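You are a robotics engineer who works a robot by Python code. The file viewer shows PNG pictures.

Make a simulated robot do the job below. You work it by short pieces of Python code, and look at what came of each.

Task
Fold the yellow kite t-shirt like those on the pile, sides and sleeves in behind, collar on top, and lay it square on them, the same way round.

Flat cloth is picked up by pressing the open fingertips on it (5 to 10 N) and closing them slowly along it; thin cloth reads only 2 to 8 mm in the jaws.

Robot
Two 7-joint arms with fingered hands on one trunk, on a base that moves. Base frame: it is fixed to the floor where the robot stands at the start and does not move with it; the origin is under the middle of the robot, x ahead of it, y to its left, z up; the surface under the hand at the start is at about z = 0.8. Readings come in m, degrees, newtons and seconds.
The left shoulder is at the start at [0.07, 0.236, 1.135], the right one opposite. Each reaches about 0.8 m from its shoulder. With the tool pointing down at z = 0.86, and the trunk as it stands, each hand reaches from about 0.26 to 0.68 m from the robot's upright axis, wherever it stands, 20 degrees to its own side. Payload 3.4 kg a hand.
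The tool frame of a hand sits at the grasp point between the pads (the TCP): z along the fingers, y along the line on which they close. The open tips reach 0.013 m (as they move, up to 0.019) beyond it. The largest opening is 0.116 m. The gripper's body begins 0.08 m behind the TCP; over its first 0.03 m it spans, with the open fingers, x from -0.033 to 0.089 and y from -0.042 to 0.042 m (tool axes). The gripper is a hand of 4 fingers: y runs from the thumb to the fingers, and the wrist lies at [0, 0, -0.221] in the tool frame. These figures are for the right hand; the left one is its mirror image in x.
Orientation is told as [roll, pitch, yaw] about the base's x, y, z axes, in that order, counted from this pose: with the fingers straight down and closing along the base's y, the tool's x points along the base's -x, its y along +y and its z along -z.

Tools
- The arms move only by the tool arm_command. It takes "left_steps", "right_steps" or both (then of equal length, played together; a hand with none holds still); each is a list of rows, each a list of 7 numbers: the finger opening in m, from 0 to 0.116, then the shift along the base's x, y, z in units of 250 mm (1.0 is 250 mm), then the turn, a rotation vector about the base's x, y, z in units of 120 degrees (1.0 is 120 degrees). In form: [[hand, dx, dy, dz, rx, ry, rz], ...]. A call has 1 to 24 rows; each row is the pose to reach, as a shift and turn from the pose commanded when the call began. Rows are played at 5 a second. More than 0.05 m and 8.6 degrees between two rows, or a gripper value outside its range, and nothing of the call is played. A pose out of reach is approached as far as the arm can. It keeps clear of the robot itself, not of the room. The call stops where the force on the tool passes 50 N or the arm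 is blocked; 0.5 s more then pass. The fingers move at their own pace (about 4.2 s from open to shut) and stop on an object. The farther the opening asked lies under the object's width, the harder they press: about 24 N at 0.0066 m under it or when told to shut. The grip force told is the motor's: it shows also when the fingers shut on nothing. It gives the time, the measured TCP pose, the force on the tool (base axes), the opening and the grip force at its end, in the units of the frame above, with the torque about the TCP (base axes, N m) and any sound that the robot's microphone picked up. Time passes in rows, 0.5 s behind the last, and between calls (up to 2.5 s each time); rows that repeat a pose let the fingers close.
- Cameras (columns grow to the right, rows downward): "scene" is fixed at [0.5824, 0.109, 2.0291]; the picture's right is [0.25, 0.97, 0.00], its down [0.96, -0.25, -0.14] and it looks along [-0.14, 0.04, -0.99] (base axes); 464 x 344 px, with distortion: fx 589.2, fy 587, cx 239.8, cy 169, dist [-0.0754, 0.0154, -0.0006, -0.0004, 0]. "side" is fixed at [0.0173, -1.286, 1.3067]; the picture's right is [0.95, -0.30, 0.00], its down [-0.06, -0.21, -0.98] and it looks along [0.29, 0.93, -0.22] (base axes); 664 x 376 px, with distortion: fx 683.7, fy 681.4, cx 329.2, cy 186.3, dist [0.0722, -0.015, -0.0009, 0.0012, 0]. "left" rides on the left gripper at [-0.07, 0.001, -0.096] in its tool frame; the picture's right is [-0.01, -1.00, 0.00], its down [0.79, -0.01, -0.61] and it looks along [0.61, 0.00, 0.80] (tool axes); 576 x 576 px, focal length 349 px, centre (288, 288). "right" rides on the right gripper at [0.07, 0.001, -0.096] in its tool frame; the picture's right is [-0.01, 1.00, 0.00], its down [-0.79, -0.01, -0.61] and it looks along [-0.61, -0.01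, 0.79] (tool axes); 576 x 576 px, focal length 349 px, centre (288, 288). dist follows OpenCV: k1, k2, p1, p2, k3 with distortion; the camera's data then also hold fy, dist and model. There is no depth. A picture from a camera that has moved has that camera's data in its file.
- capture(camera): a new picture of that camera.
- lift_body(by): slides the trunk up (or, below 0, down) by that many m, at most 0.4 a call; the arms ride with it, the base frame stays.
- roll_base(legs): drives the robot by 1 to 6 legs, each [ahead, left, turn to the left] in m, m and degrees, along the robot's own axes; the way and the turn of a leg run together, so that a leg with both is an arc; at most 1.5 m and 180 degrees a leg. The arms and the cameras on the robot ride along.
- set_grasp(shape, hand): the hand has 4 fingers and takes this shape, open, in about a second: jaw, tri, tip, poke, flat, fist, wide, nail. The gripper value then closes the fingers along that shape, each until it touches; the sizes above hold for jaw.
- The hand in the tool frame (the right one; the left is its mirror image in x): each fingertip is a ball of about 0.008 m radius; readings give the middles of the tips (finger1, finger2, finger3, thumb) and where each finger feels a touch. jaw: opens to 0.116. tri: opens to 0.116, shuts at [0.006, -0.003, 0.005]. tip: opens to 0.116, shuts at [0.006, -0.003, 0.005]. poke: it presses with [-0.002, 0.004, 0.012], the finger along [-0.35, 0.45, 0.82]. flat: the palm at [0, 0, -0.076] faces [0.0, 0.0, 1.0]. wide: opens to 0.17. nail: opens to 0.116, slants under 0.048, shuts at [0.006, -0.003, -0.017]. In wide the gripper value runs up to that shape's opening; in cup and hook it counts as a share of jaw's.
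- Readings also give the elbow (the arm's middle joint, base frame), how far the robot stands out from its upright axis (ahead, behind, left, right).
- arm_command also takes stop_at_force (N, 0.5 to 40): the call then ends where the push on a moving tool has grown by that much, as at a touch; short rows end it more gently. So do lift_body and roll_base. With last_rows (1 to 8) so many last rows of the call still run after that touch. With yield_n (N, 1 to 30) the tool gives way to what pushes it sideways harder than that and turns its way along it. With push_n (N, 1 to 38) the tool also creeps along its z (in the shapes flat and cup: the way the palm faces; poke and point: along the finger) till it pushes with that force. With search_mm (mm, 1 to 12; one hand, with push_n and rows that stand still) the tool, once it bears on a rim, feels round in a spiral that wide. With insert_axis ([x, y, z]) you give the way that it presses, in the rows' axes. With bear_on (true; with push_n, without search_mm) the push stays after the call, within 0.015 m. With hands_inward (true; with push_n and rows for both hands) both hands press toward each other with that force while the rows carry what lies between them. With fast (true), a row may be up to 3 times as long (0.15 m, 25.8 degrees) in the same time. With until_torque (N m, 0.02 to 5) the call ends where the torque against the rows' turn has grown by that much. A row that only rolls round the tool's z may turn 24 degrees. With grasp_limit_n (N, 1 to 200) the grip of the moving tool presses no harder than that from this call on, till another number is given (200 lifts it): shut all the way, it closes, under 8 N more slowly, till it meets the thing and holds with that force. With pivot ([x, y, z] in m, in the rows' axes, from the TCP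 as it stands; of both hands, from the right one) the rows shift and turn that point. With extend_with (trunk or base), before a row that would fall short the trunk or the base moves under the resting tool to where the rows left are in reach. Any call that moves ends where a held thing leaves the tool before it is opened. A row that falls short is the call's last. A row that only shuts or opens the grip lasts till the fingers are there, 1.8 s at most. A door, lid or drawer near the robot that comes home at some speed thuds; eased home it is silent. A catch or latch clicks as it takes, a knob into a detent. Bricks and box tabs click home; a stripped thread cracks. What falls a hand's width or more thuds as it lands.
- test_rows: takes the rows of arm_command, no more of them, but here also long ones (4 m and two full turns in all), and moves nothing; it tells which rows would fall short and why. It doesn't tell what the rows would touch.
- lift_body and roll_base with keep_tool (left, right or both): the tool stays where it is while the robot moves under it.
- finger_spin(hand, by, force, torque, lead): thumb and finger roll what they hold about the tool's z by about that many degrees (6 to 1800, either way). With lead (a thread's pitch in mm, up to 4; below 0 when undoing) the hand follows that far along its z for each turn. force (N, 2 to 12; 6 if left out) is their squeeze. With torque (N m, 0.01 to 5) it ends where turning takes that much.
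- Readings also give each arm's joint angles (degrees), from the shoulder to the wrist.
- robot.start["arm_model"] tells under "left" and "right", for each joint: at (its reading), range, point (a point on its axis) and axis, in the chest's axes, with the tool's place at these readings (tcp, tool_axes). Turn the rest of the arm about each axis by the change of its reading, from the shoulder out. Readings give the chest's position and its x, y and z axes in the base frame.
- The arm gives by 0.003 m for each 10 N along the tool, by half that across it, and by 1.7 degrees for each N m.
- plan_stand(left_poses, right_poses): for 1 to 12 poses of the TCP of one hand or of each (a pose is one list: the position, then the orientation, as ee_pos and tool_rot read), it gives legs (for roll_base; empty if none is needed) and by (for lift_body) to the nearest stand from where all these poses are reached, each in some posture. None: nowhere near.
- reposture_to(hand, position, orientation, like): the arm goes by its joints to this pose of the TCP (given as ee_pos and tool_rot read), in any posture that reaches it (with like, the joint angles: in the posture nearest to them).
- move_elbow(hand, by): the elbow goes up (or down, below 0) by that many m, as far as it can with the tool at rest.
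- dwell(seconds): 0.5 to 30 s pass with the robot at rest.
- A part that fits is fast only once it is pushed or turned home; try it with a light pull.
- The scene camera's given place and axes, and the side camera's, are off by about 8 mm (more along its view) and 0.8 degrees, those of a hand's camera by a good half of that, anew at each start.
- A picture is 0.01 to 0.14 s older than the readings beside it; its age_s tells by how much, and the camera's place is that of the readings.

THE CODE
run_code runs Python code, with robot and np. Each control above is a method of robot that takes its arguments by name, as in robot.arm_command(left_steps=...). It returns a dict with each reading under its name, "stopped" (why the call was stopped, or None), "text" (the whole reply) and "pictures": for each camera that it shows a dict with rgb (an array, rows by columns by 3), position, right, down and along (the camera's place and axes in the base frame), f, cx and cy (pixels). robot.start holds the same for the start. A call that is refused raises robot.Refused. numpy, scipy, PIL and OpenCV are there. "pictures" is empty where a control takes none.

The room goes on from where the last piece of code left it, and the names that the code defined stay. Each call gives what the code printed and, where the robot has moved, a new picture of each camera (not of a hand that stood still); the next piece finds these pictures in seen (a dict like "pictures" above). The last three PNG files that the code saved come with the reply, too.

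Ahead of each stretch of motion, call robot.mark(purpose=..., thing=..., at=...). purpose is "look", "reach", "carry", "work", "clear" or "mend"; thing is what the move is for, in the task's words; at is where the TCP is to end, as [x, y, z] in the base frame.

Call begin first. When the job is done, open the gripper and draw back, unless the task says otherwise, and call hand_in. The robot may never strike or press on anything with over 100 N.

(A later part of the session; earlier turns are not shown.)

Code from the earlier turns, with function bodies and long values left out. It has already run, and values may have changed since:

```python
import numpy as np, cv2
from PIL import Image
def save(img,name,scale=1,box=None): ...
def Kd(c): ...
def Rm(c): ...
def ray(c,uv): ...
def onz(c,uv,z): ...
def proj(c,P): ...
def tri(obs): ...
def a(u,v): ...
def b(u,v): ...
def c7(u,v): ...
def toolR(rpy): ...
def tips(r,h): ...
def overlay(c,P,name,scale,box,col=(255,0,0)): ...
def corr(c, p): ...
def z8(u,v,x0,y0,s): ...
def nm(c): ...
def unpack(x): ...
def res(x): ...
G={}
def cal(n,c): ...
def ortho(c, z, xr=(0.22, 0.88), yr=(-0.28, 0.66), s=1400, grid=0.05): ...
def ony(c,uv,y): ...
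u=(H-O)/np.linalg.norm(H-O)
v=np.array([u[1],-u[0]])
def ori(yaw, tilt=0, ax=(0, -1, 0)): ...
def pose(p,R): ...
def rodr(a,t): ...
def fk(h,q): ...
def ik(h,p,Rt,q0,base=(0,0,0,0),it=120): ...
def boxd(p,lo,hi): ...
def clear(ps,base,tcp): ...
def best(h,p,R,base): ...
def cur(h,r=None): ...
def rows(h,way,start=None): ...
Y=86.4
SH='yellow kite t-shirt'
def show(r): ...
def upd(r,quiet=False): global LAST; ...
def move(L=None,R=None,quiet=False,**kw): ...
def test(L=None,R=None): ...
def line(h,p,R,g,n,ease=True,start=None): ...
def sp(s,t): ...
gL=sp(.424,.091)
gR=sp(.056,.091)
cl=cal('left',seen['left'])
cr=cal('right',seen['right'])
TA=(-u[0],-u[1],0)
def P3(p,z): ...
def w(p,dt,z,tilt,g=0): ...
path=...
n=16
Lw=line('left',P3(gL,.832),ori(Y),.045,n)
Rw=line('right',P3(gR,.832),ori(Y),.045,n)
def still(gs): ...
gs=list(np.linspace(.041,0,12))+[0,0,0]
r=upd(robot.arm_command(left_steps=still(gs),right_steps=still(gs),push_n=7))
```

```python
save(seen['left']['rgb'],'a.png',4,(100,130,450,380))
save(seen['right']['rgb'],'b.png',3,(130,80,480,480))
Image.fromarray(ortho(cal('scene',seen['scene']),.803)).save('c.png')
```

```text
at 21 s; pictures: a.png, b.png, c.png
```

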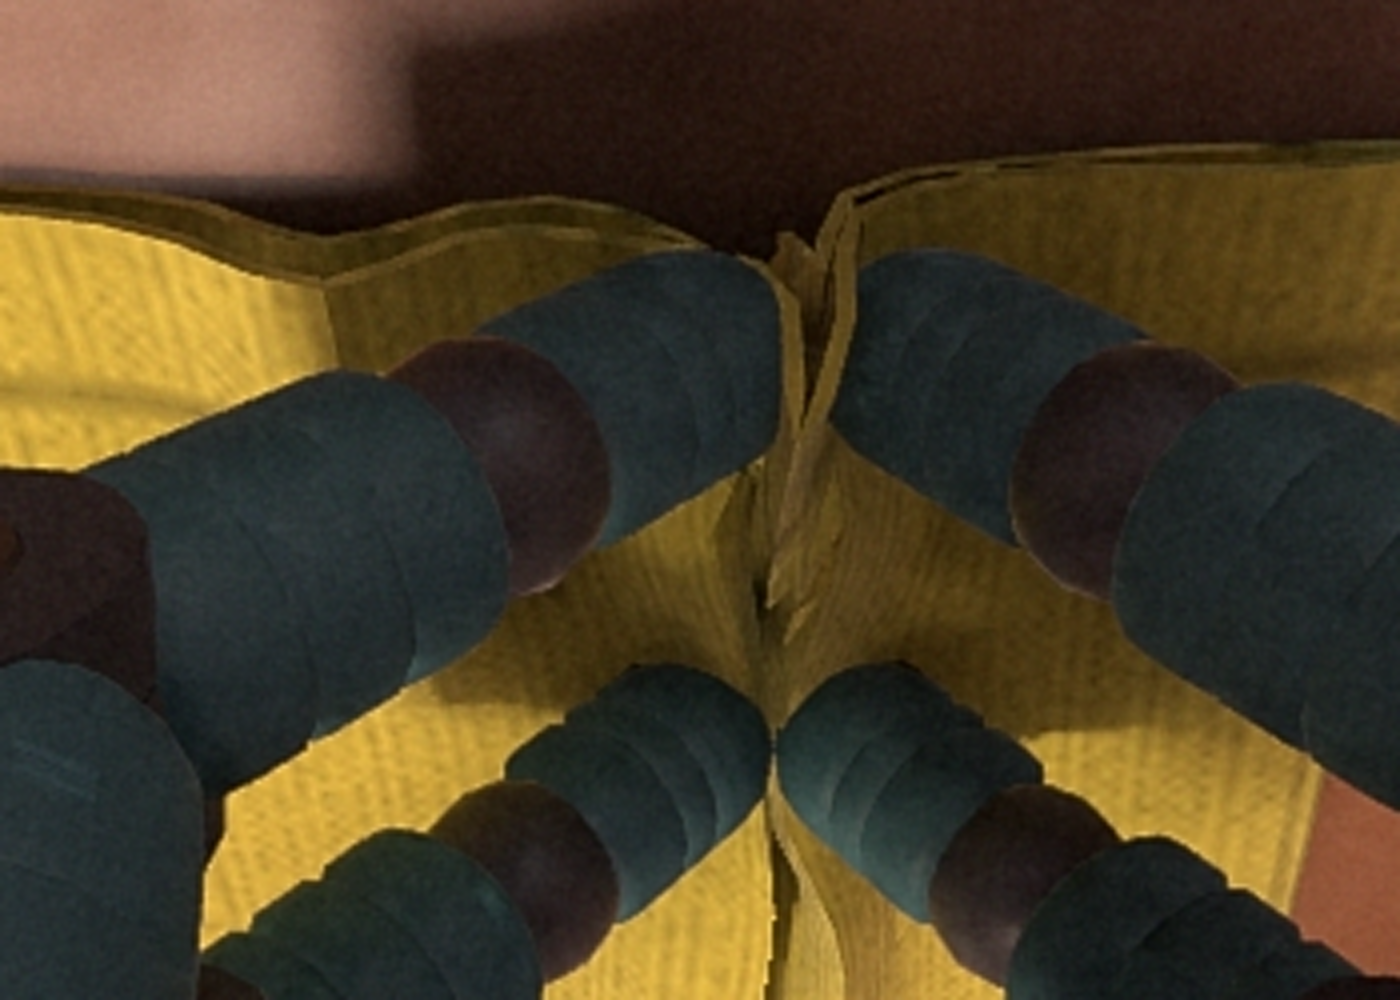

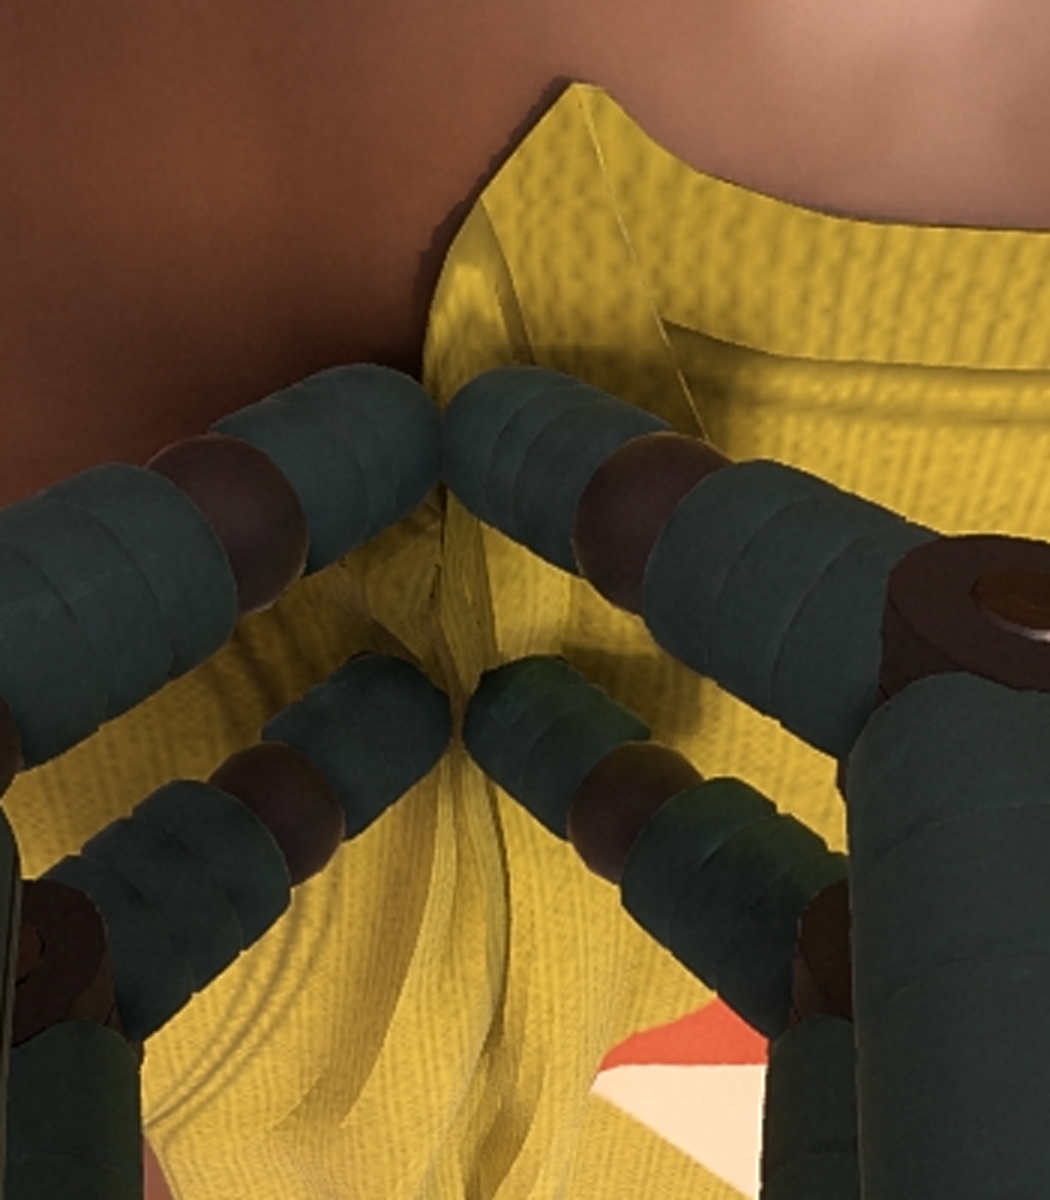

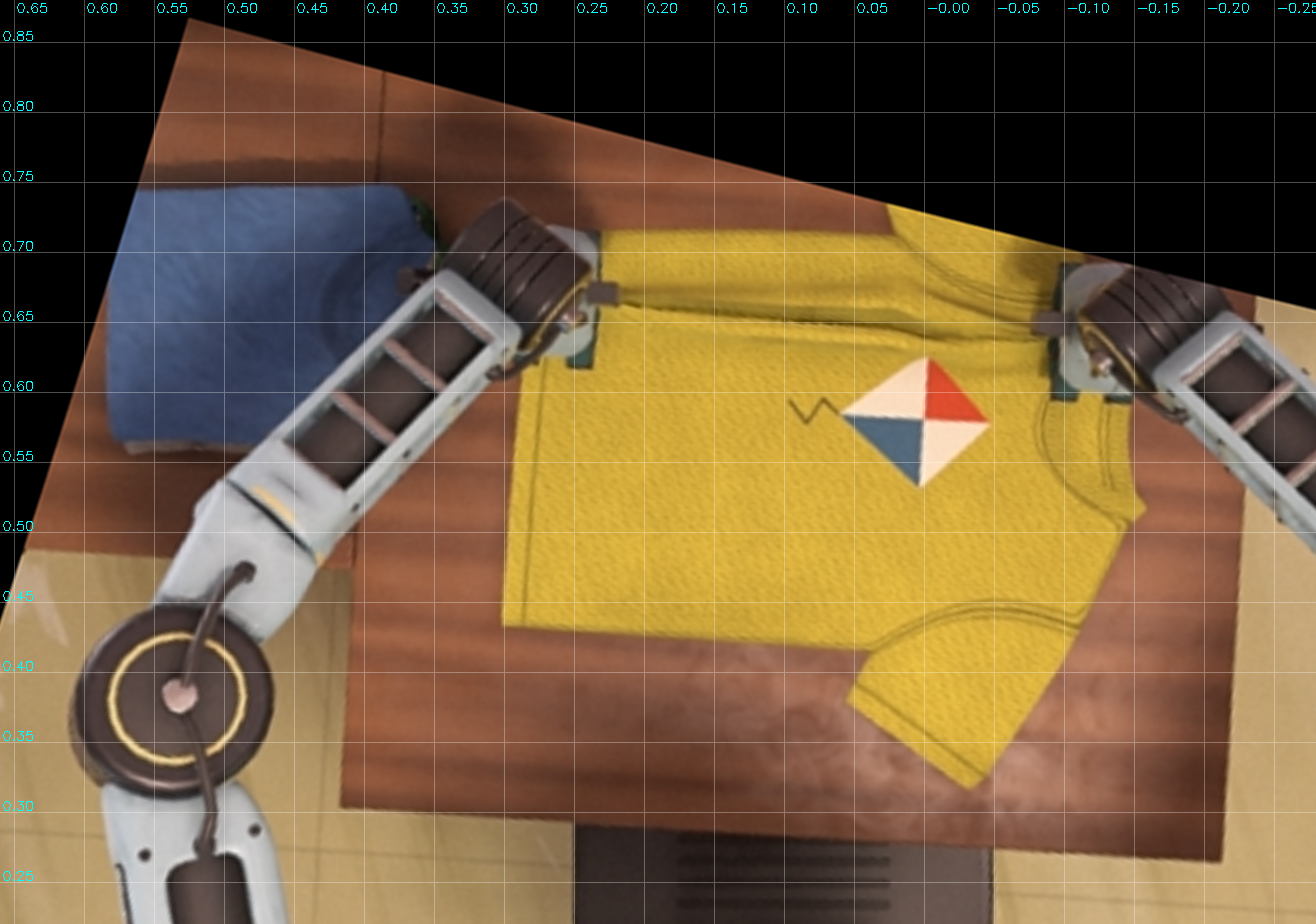

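```python
robot.mark(purpose='work',thing=SH,at=[float(gR[0]),float(gR[1]),.97])
path=[(0,z,t) for z,t in [(.820,0),(.830,0),(.845,0),(.865,1),(.89,2),(.915,3),(.94,4),(.96,5),(.975,6)]]
r=move([w(gL+u*.001,*p) for p in path],[w(gR-u*.001,*p) for p in path])
```

```text
t 23.8 stopped None base [0.1026, 0.1023, 0.1] trunk [0.1052, 0.0984, 1.2149]
  left [0.6631, 0.2589, 0.9716] [-6.0, 0.1, 86.4] F [-0.3, -1.0, -0.4] w 0.0105 gf 23.8 q [ 102.   33. -111.   83.  -82.   73.   45.]
  right [0.6403, -0.1108, 0.972] [-5.6, 0.2, 86.2] F [0.9, 0.3, -1.5] w 0.0088 gf 23.7 q [ 105.   42. -114.   91.  -83.   72.   51.]
at 24 s; pictures: scene, right, left, side
```

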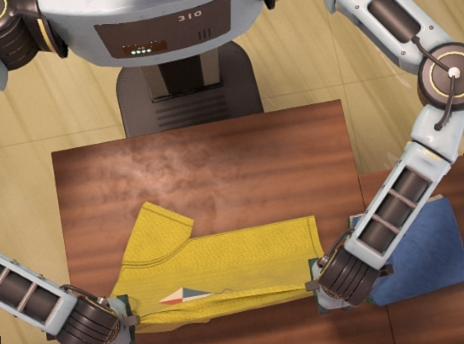

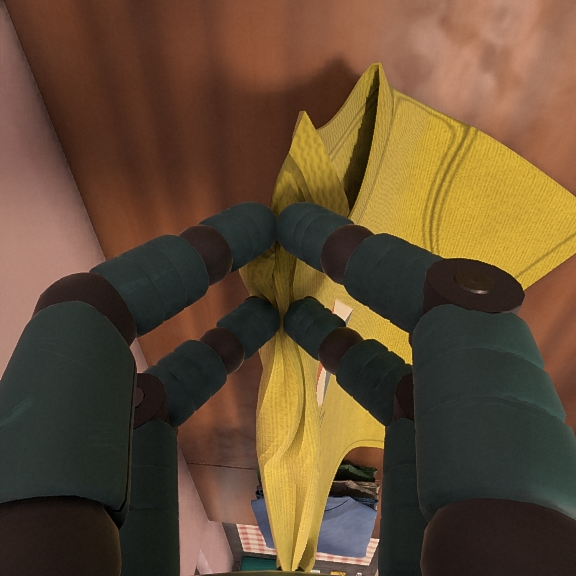

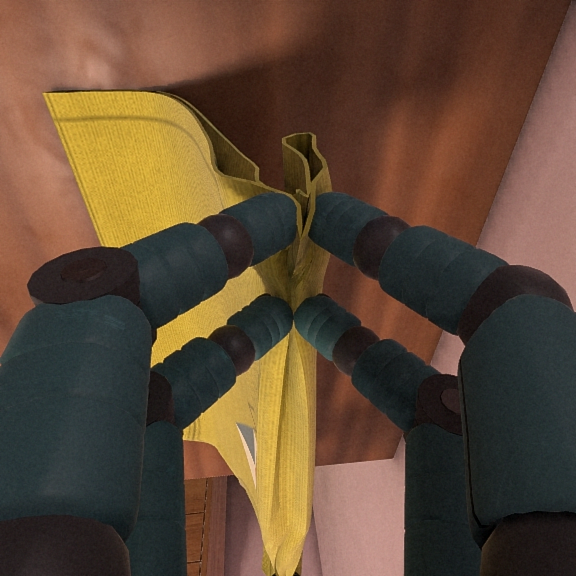

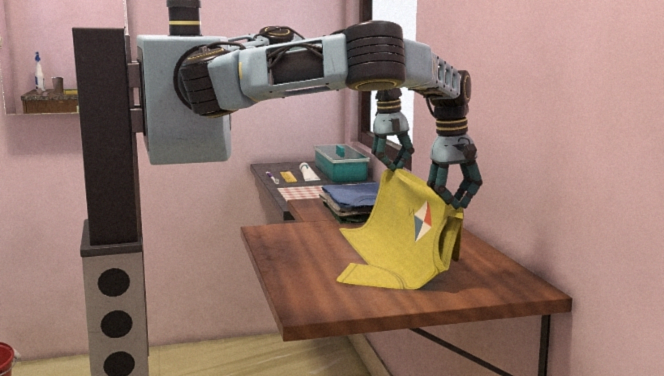

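```python
gL2=gL+u*.001;gR2=gR-u*.001
robot.mark(purpose='work',thing=SH,at=[float(gR[0]+.105),float(gR[1]),1.165])
n=13;f=np.arange(1,n+1)/n;f=.3*f+.7*(1-np.cos(np.pi*f))/2
path=[(.105*(1-(1-x)**1.5),.975+.19*x,6+12*x) for x in f]
r=move([w(gL2,*p) for p in path],[w(gR2,*p) for p in path])
save(r['pictures']['side']['rgb'],'a.png',3,(300,20,600,330))
```

```text
t 27.9 stopped None base [0.1027, 0.1022, 0.1] trunk [0.1056, 0.0982, 1.2148]
  left [0.7686, 0.2524, 1.1648] [-18.1, -0.4, 86.3] F [-0.1, -0.8, -0.3] w 0.0105 gf 24.0 q [ 112.   16. -102.   46.  -79.   84.   26.]
  right [0.7449, -0.1183, 1.1645] [-18.0, 0.0, 86.7] F [0.3, 0.2, -1.9] w 0.0088 gf 24.1 q [ 116.   28. -106.   60.  -79.   84.   34.]
Traceback (most recent call last):
  File "code16", line 7, in <module>
    save(r['pictures']['side']['rgb'],'a.png',3,(300,20,600,330))
         ~~~~~~~~~~~~~^^^^^^^^
KeyError: 'side'
at 28 s; pictures: scene, right, left, side
```

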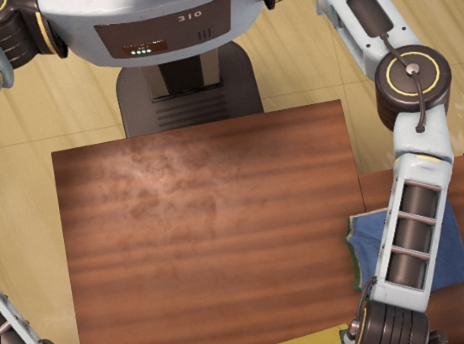

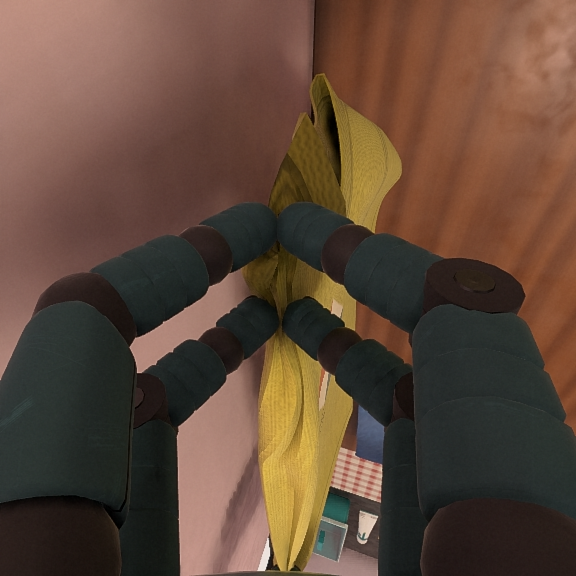

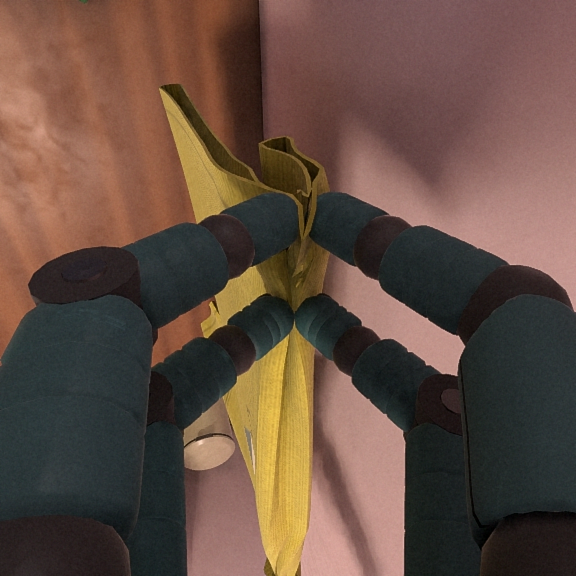

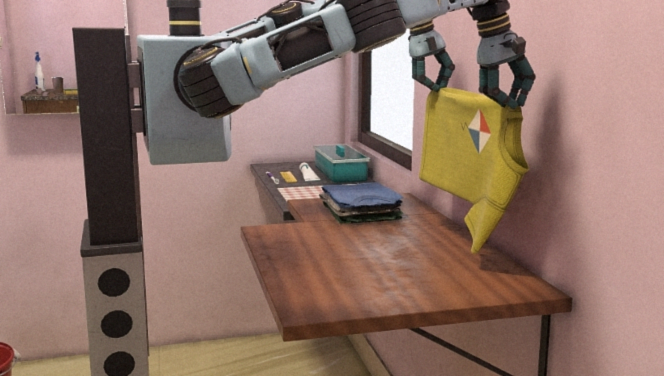

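```python
save(seen['side']['rgb'],'a.png',5,(390,60,580,300))
save(seen['left']['rgb'],'b.png',3,(130,60,400,480))
save(seen['right']['rgb'],'c.png',3,(220,50,450,480))
cs=cal('side',seen['side']);cl=cal('left',seen['left']);cr=cal('right',seen['right'])
print(proj(cs,[[.75,-.03,.8],[.75,-.03,.83],[.72,-.03,.83],[.75,.06,.88]]))
```

```text
[[479.5653 263.2946]
 [480.214  250.2481]
 [467.7806 251.5634]
 [461.1855 217.3573]]
at 28 s; pictures: a.png, b.png, c.png
```

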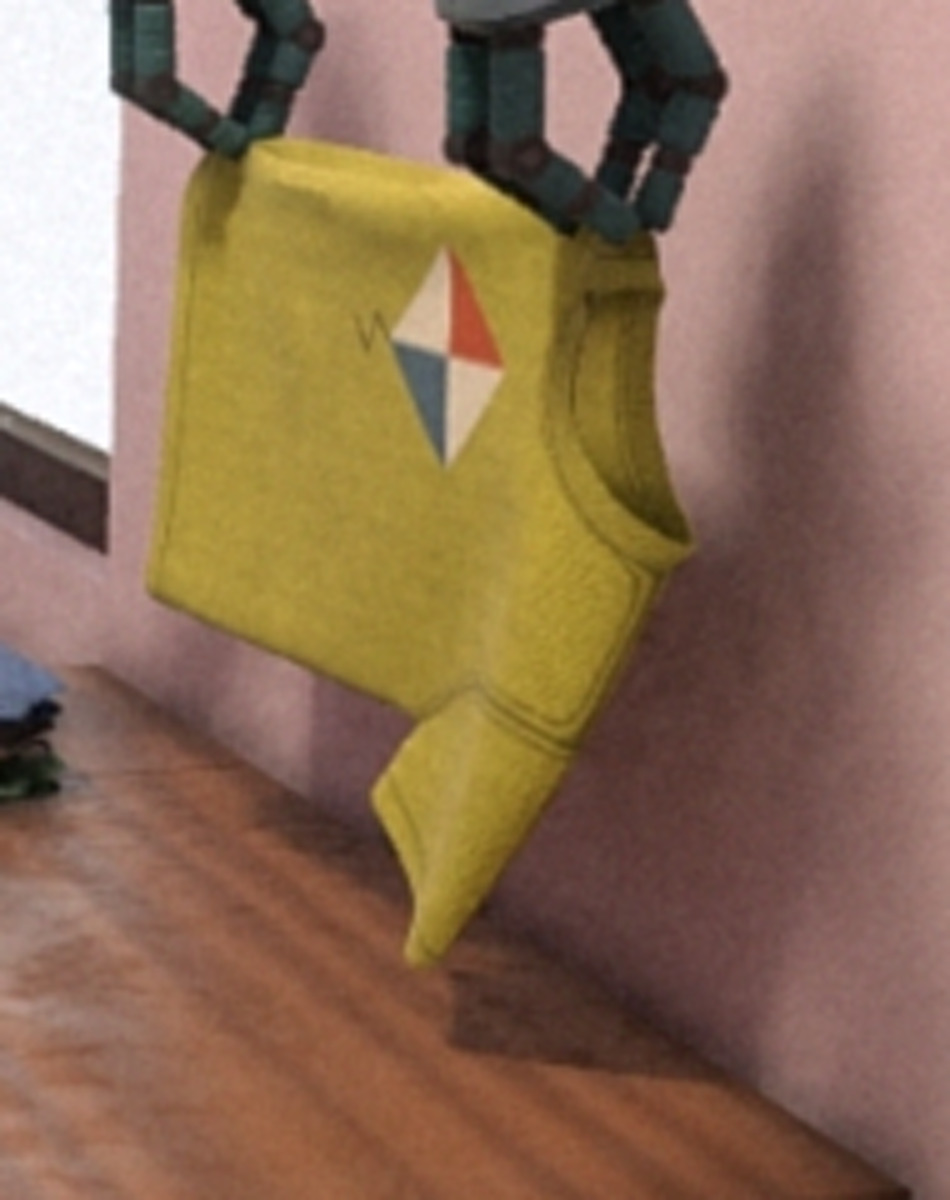

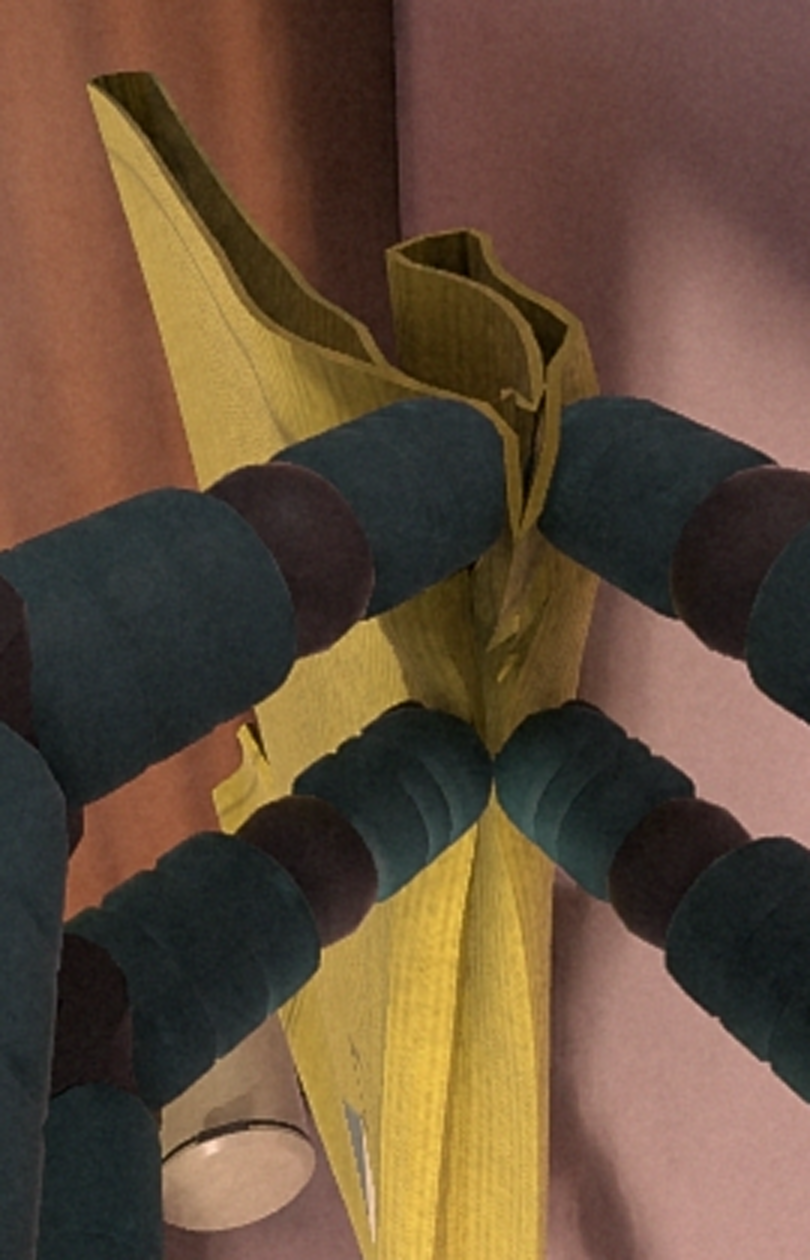

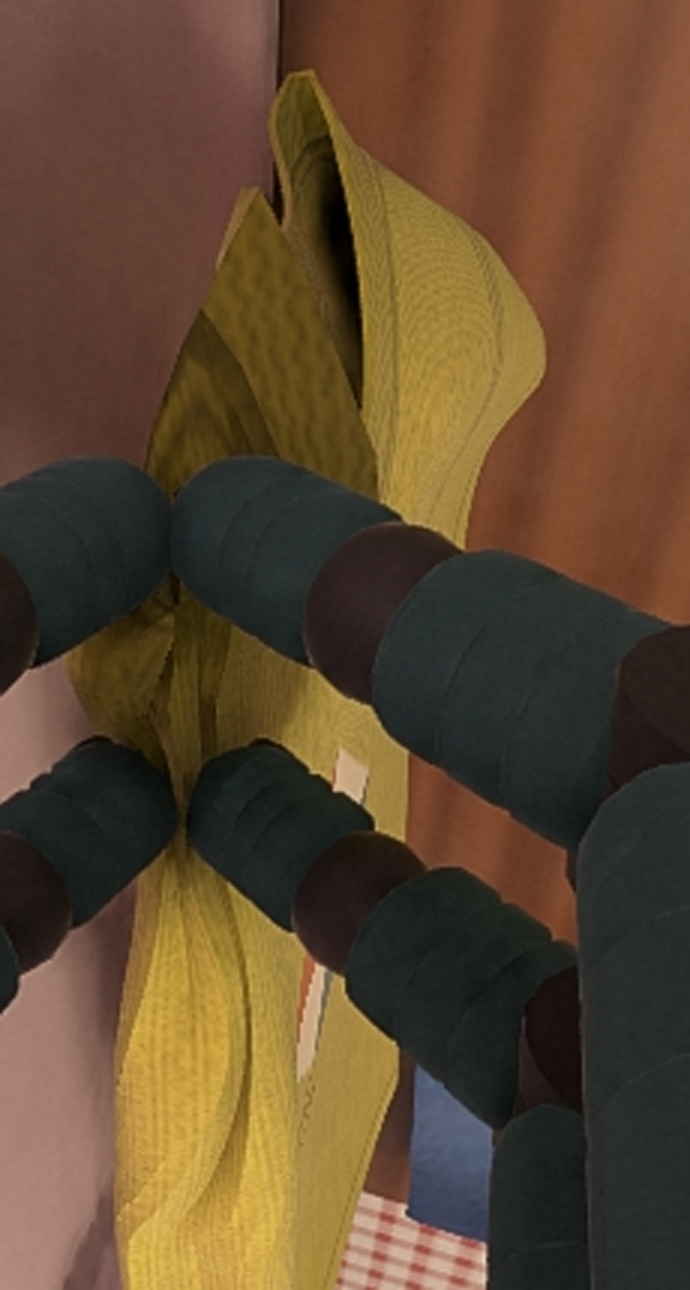

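```python
def resample(P,n,ease=.5):
    from scipy.interpolate import PchipInterpolator
    P=np.array(P,float);d=np.r_[0,np.cumsum(np.linalg.norm(np.diff(P[:,:2],axis=0),axis=1))]
    f=np.arange(1,n+1)/n;f=(1-ease)*f+ease*(1-np.cos(np.pi*f))/2
    return PchipInterpolator(d/d[-1],P)(f)
key=[(.105,1.165,18),(.098,1.135,18),(.065,1.105,18),(-.02,1.025,18),(-.12,.925,18),(-.20,.85,18),(-.238,.824,17)]
path=resample(key,24,.4)
Lw=[w(gL2,*p) for p in path];Rw=[w(gR2,*p) for p in path]
test(Lw,Rw)
robot.mark(purpose='work',thing=SH,at=list(map(float,Rw[-1][1])))
r=move(Lw,Rw)
```

```text
every row is in reach
t 36.2 stopped None base [0.1026, 0.1022, 0.1] trunk [0.1032, 0.0985, 1.2152]
  left [0.4261, 0.2736, 0.8243] [-16.9, 0.4, 86.3] F [-0.1, -1.0, 0.7] w 0.0105 gf 24.0 q [  84.   56. -128.  137. -145.   65.   95.]
  right [0.4031, -0.0957, 0.8245] [-17.2, -0.2, 86.1] F [1.2, -0.2, -1.0] w 0.0088 gf 23.7 q [  80.   60. -128.  141. -150.   70.  102.]
at 36 s; pictures: scene, right, left, side
```

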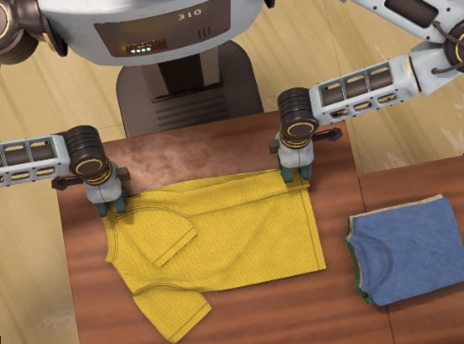

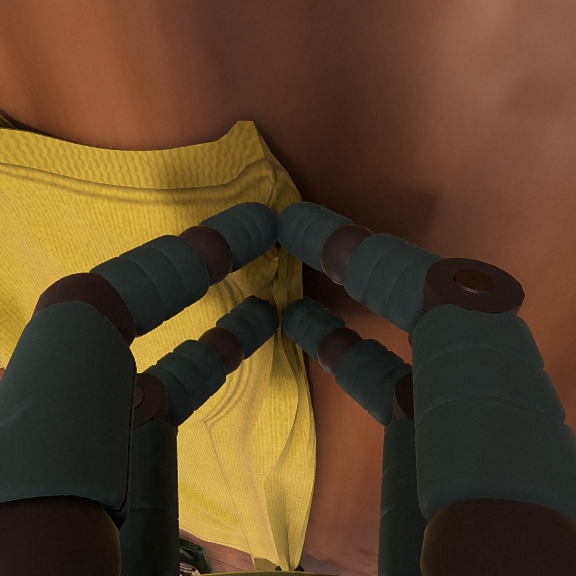

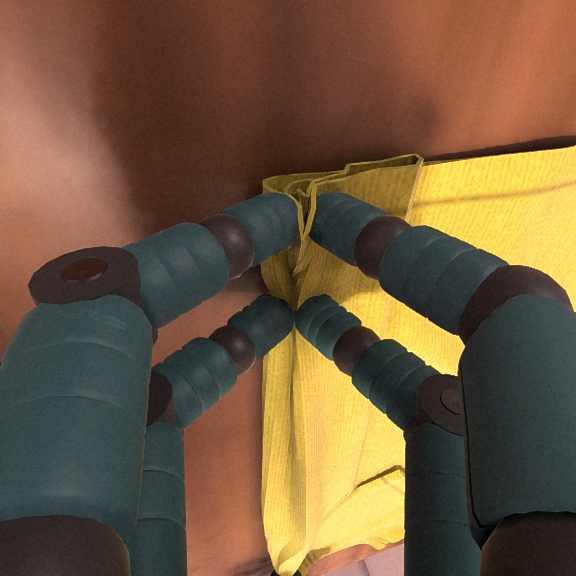

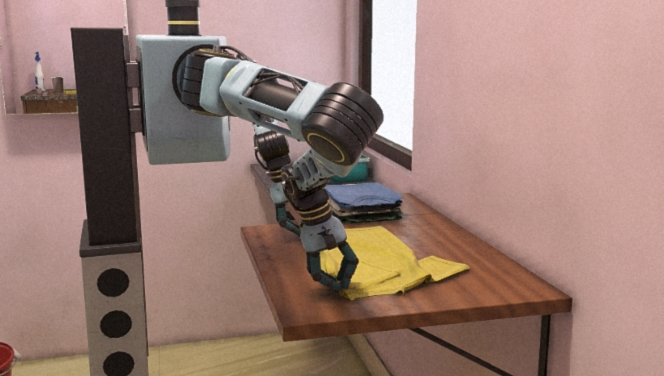

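```python
def views(xr=(.3,.8),yr=(-.22,.36),s=2200,z=.805):
    Image.fromarray(ortho(cal('scene',seen['scene']),z,xr,yr,s)).save('a.png')
views()
save(seen['side']['rgb'],'b.png',6,(290,200,490,320))
save(seen['left']['rgb'],'c.png',4,(200,110,500,330))
```

```text
at 36 s; pictures: a.png, b.png, c.png
```

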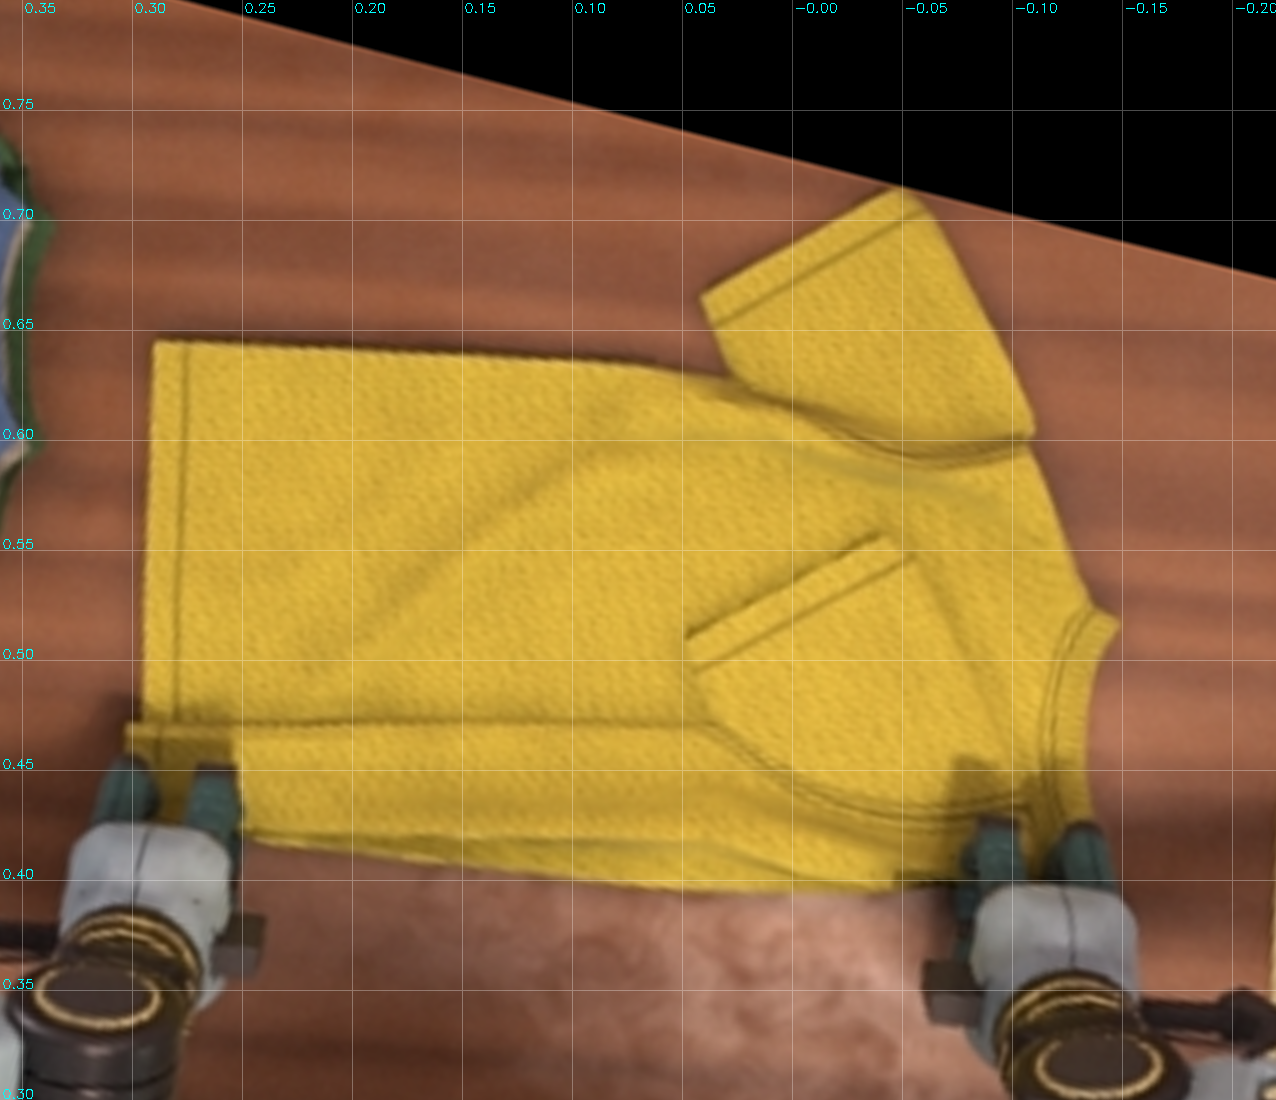

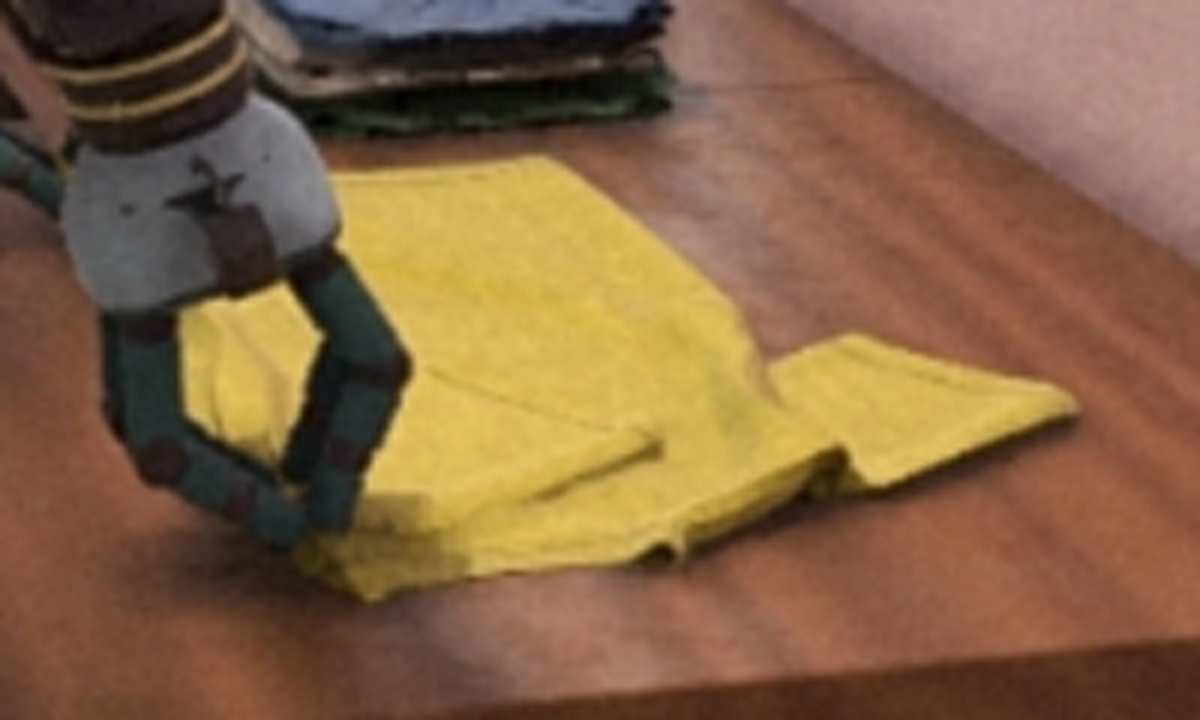

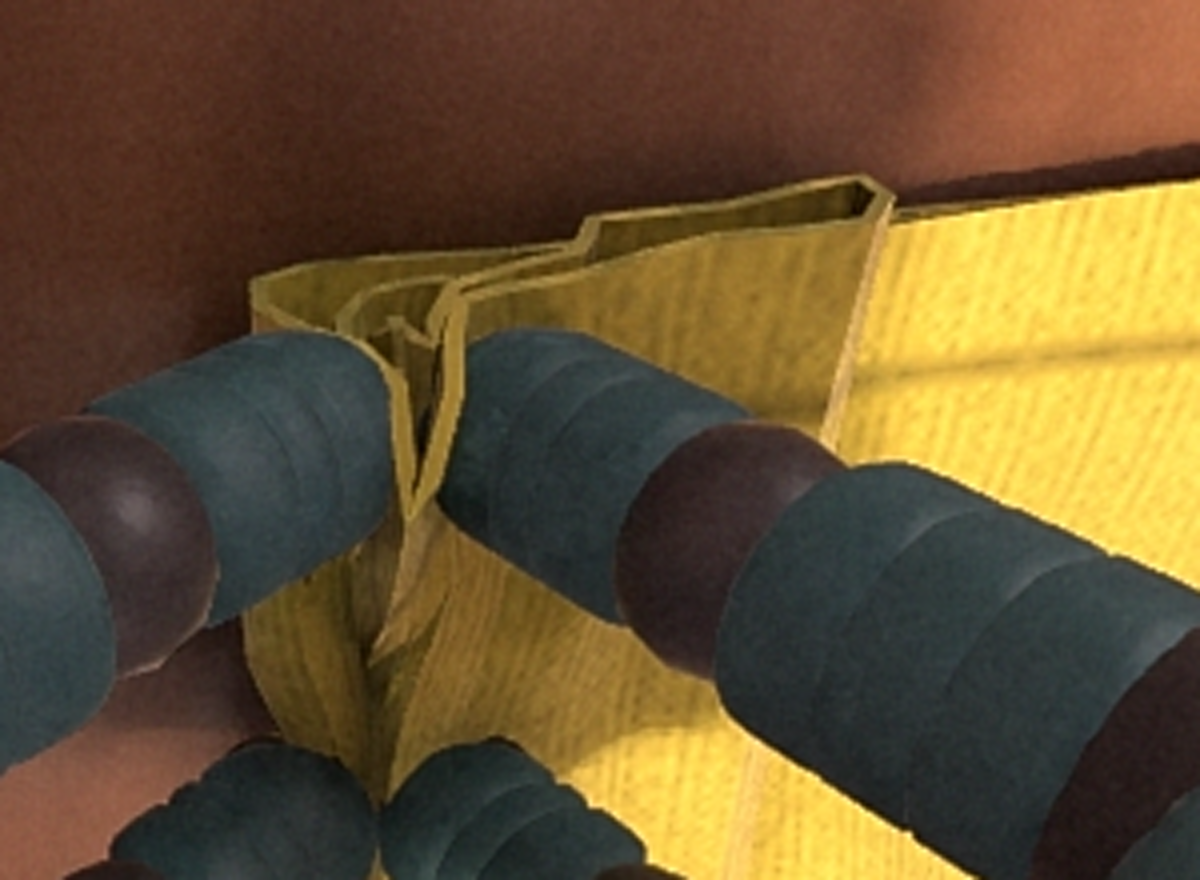

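```python
path=[(-.243,.825,15.5),(-.249,.825,14),(-.255,.824,12.5),(-.260,.823,11),(-.262,.822,10.5)]
Lw=[w(gL2,*p) for p in path];Rw=[w(gR2,*p) for p in path]
test(Lw,Rw)
robot.mark(purpose='work',thing=SH,at=list(map(float,Rw[-1][1])))
r=move(Lw,Rw)
path=[(-.262,.822,10.5,.014),(-.262,.823,10.5,.021),(-.262,.824,10.5,.028),(-.263,.828,10,.034),(-.265,.836,9,.036),(-.268,.85,7,.036),(-.265,.87,4,.036),(-.25,.895,1,.036),(-.23,.915,0,.036)]
Lw=[w(gL2,*p) for p in path];Rw=[w(gR2,*p) for p in path]
test(Lw,Rw)
robot.mark(purpose='clear',thing=SH,at=list(map(float,Rw[-1][1])))
r=move(Lw,Rw)
```

```text
every row is in reach
t 39.1 stopped None base [0.1027, 0.1022, 0.1] trunk [0.1032, 0.0984, 1.215]
  left [0.4021, 0.2746, 0.8225] [-10.2, -0.4, 86.7] F [0.3, -0.8, 1.1] w 0.0105 gf 24.4 q [  81.   57. -124.  138. -137.   68.   91.]
  right [0.3786, -0.0948, 0.8222] [-10.3, 0.0, 86.5] F [0.9, 0.4, -0.5] w 0.0088 gf 23.1 q [  80.   61. -127.  142. -142.   69.   98.]
right hand would fall short: row 6, 7 (row 6: joint 4 at its end (1 is at the shoulder); short by 0.006 m and 1.0 degrees; another posture of the arm reaches the last pose; with extend_with the robot looks for a place from which the rows are in reach)
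t 41.0 stopped None base [0.1026, 0.1023, 0.1] trunk [0.1032, 0.0985, 1.215]
  left [0.396, 0.2752, 0.8495] [-7.3, 0.2, 86.2] F [0.1, -0.1, -0.3] w 0.0354 gf 0.1 q [  85.   60. -122.  141. -129.   70.   86.]
  right [0.3754, -0.0939, 0.8435] [-7.7, 0.0, 86.5] F [1.0, -0.1, -1.1] w 0.0354 gf 0.0 q [  83.   63. -124.  144. -134.   71.   94.]
at 41 s; pictures: scene, right, left, side
```

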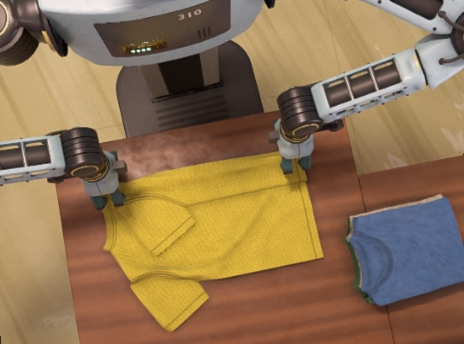

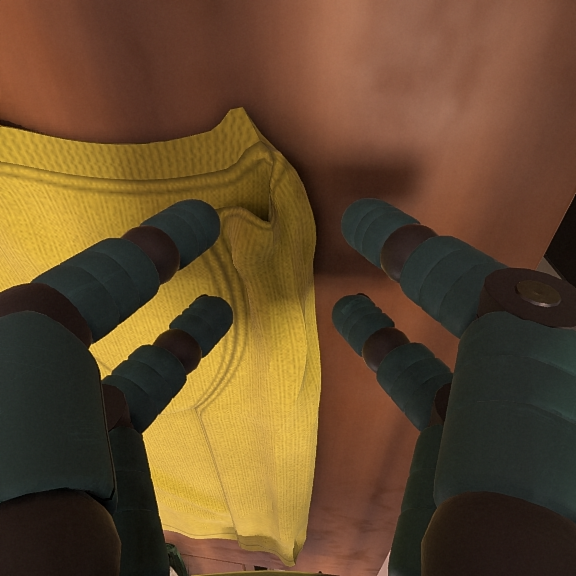

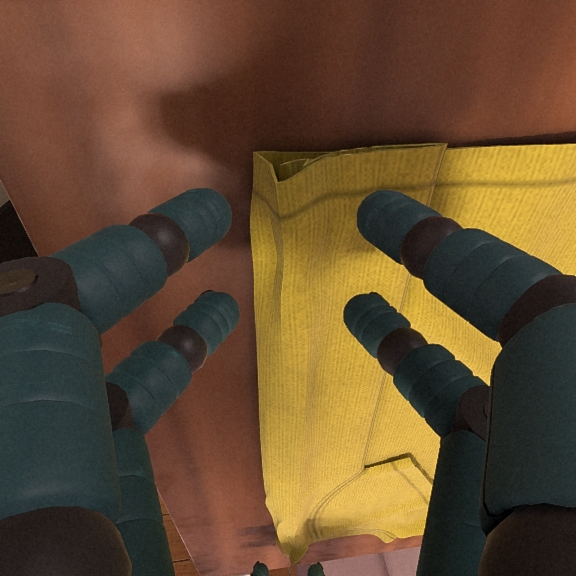

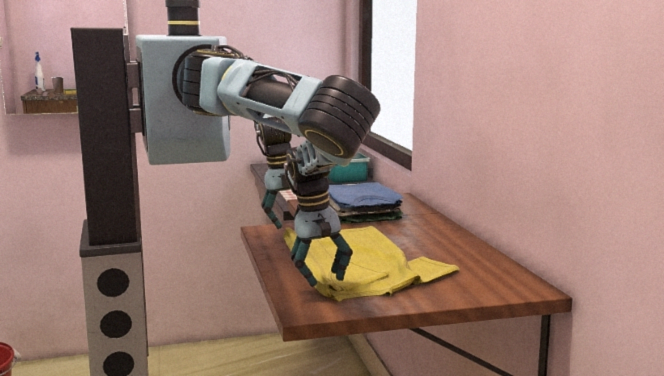

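```python
views()
save(seen['side']['rgb'],'b.png',6,(280,200,480,320))
i1=ortho(cal('left',seen['left']),.806,(.33,.53),(.15,.35),3000,.01*2);i2=ortho(cal('right',seen['right']),.806,(.33,.53),(-.2,.0),3000,.02)
Image.fromarray(np.hstack([i1[:600,:600],i2[:600,:600]])).save('c.png')
```

```text
at 41 s; pictures: a.png, b.png, c.png
```

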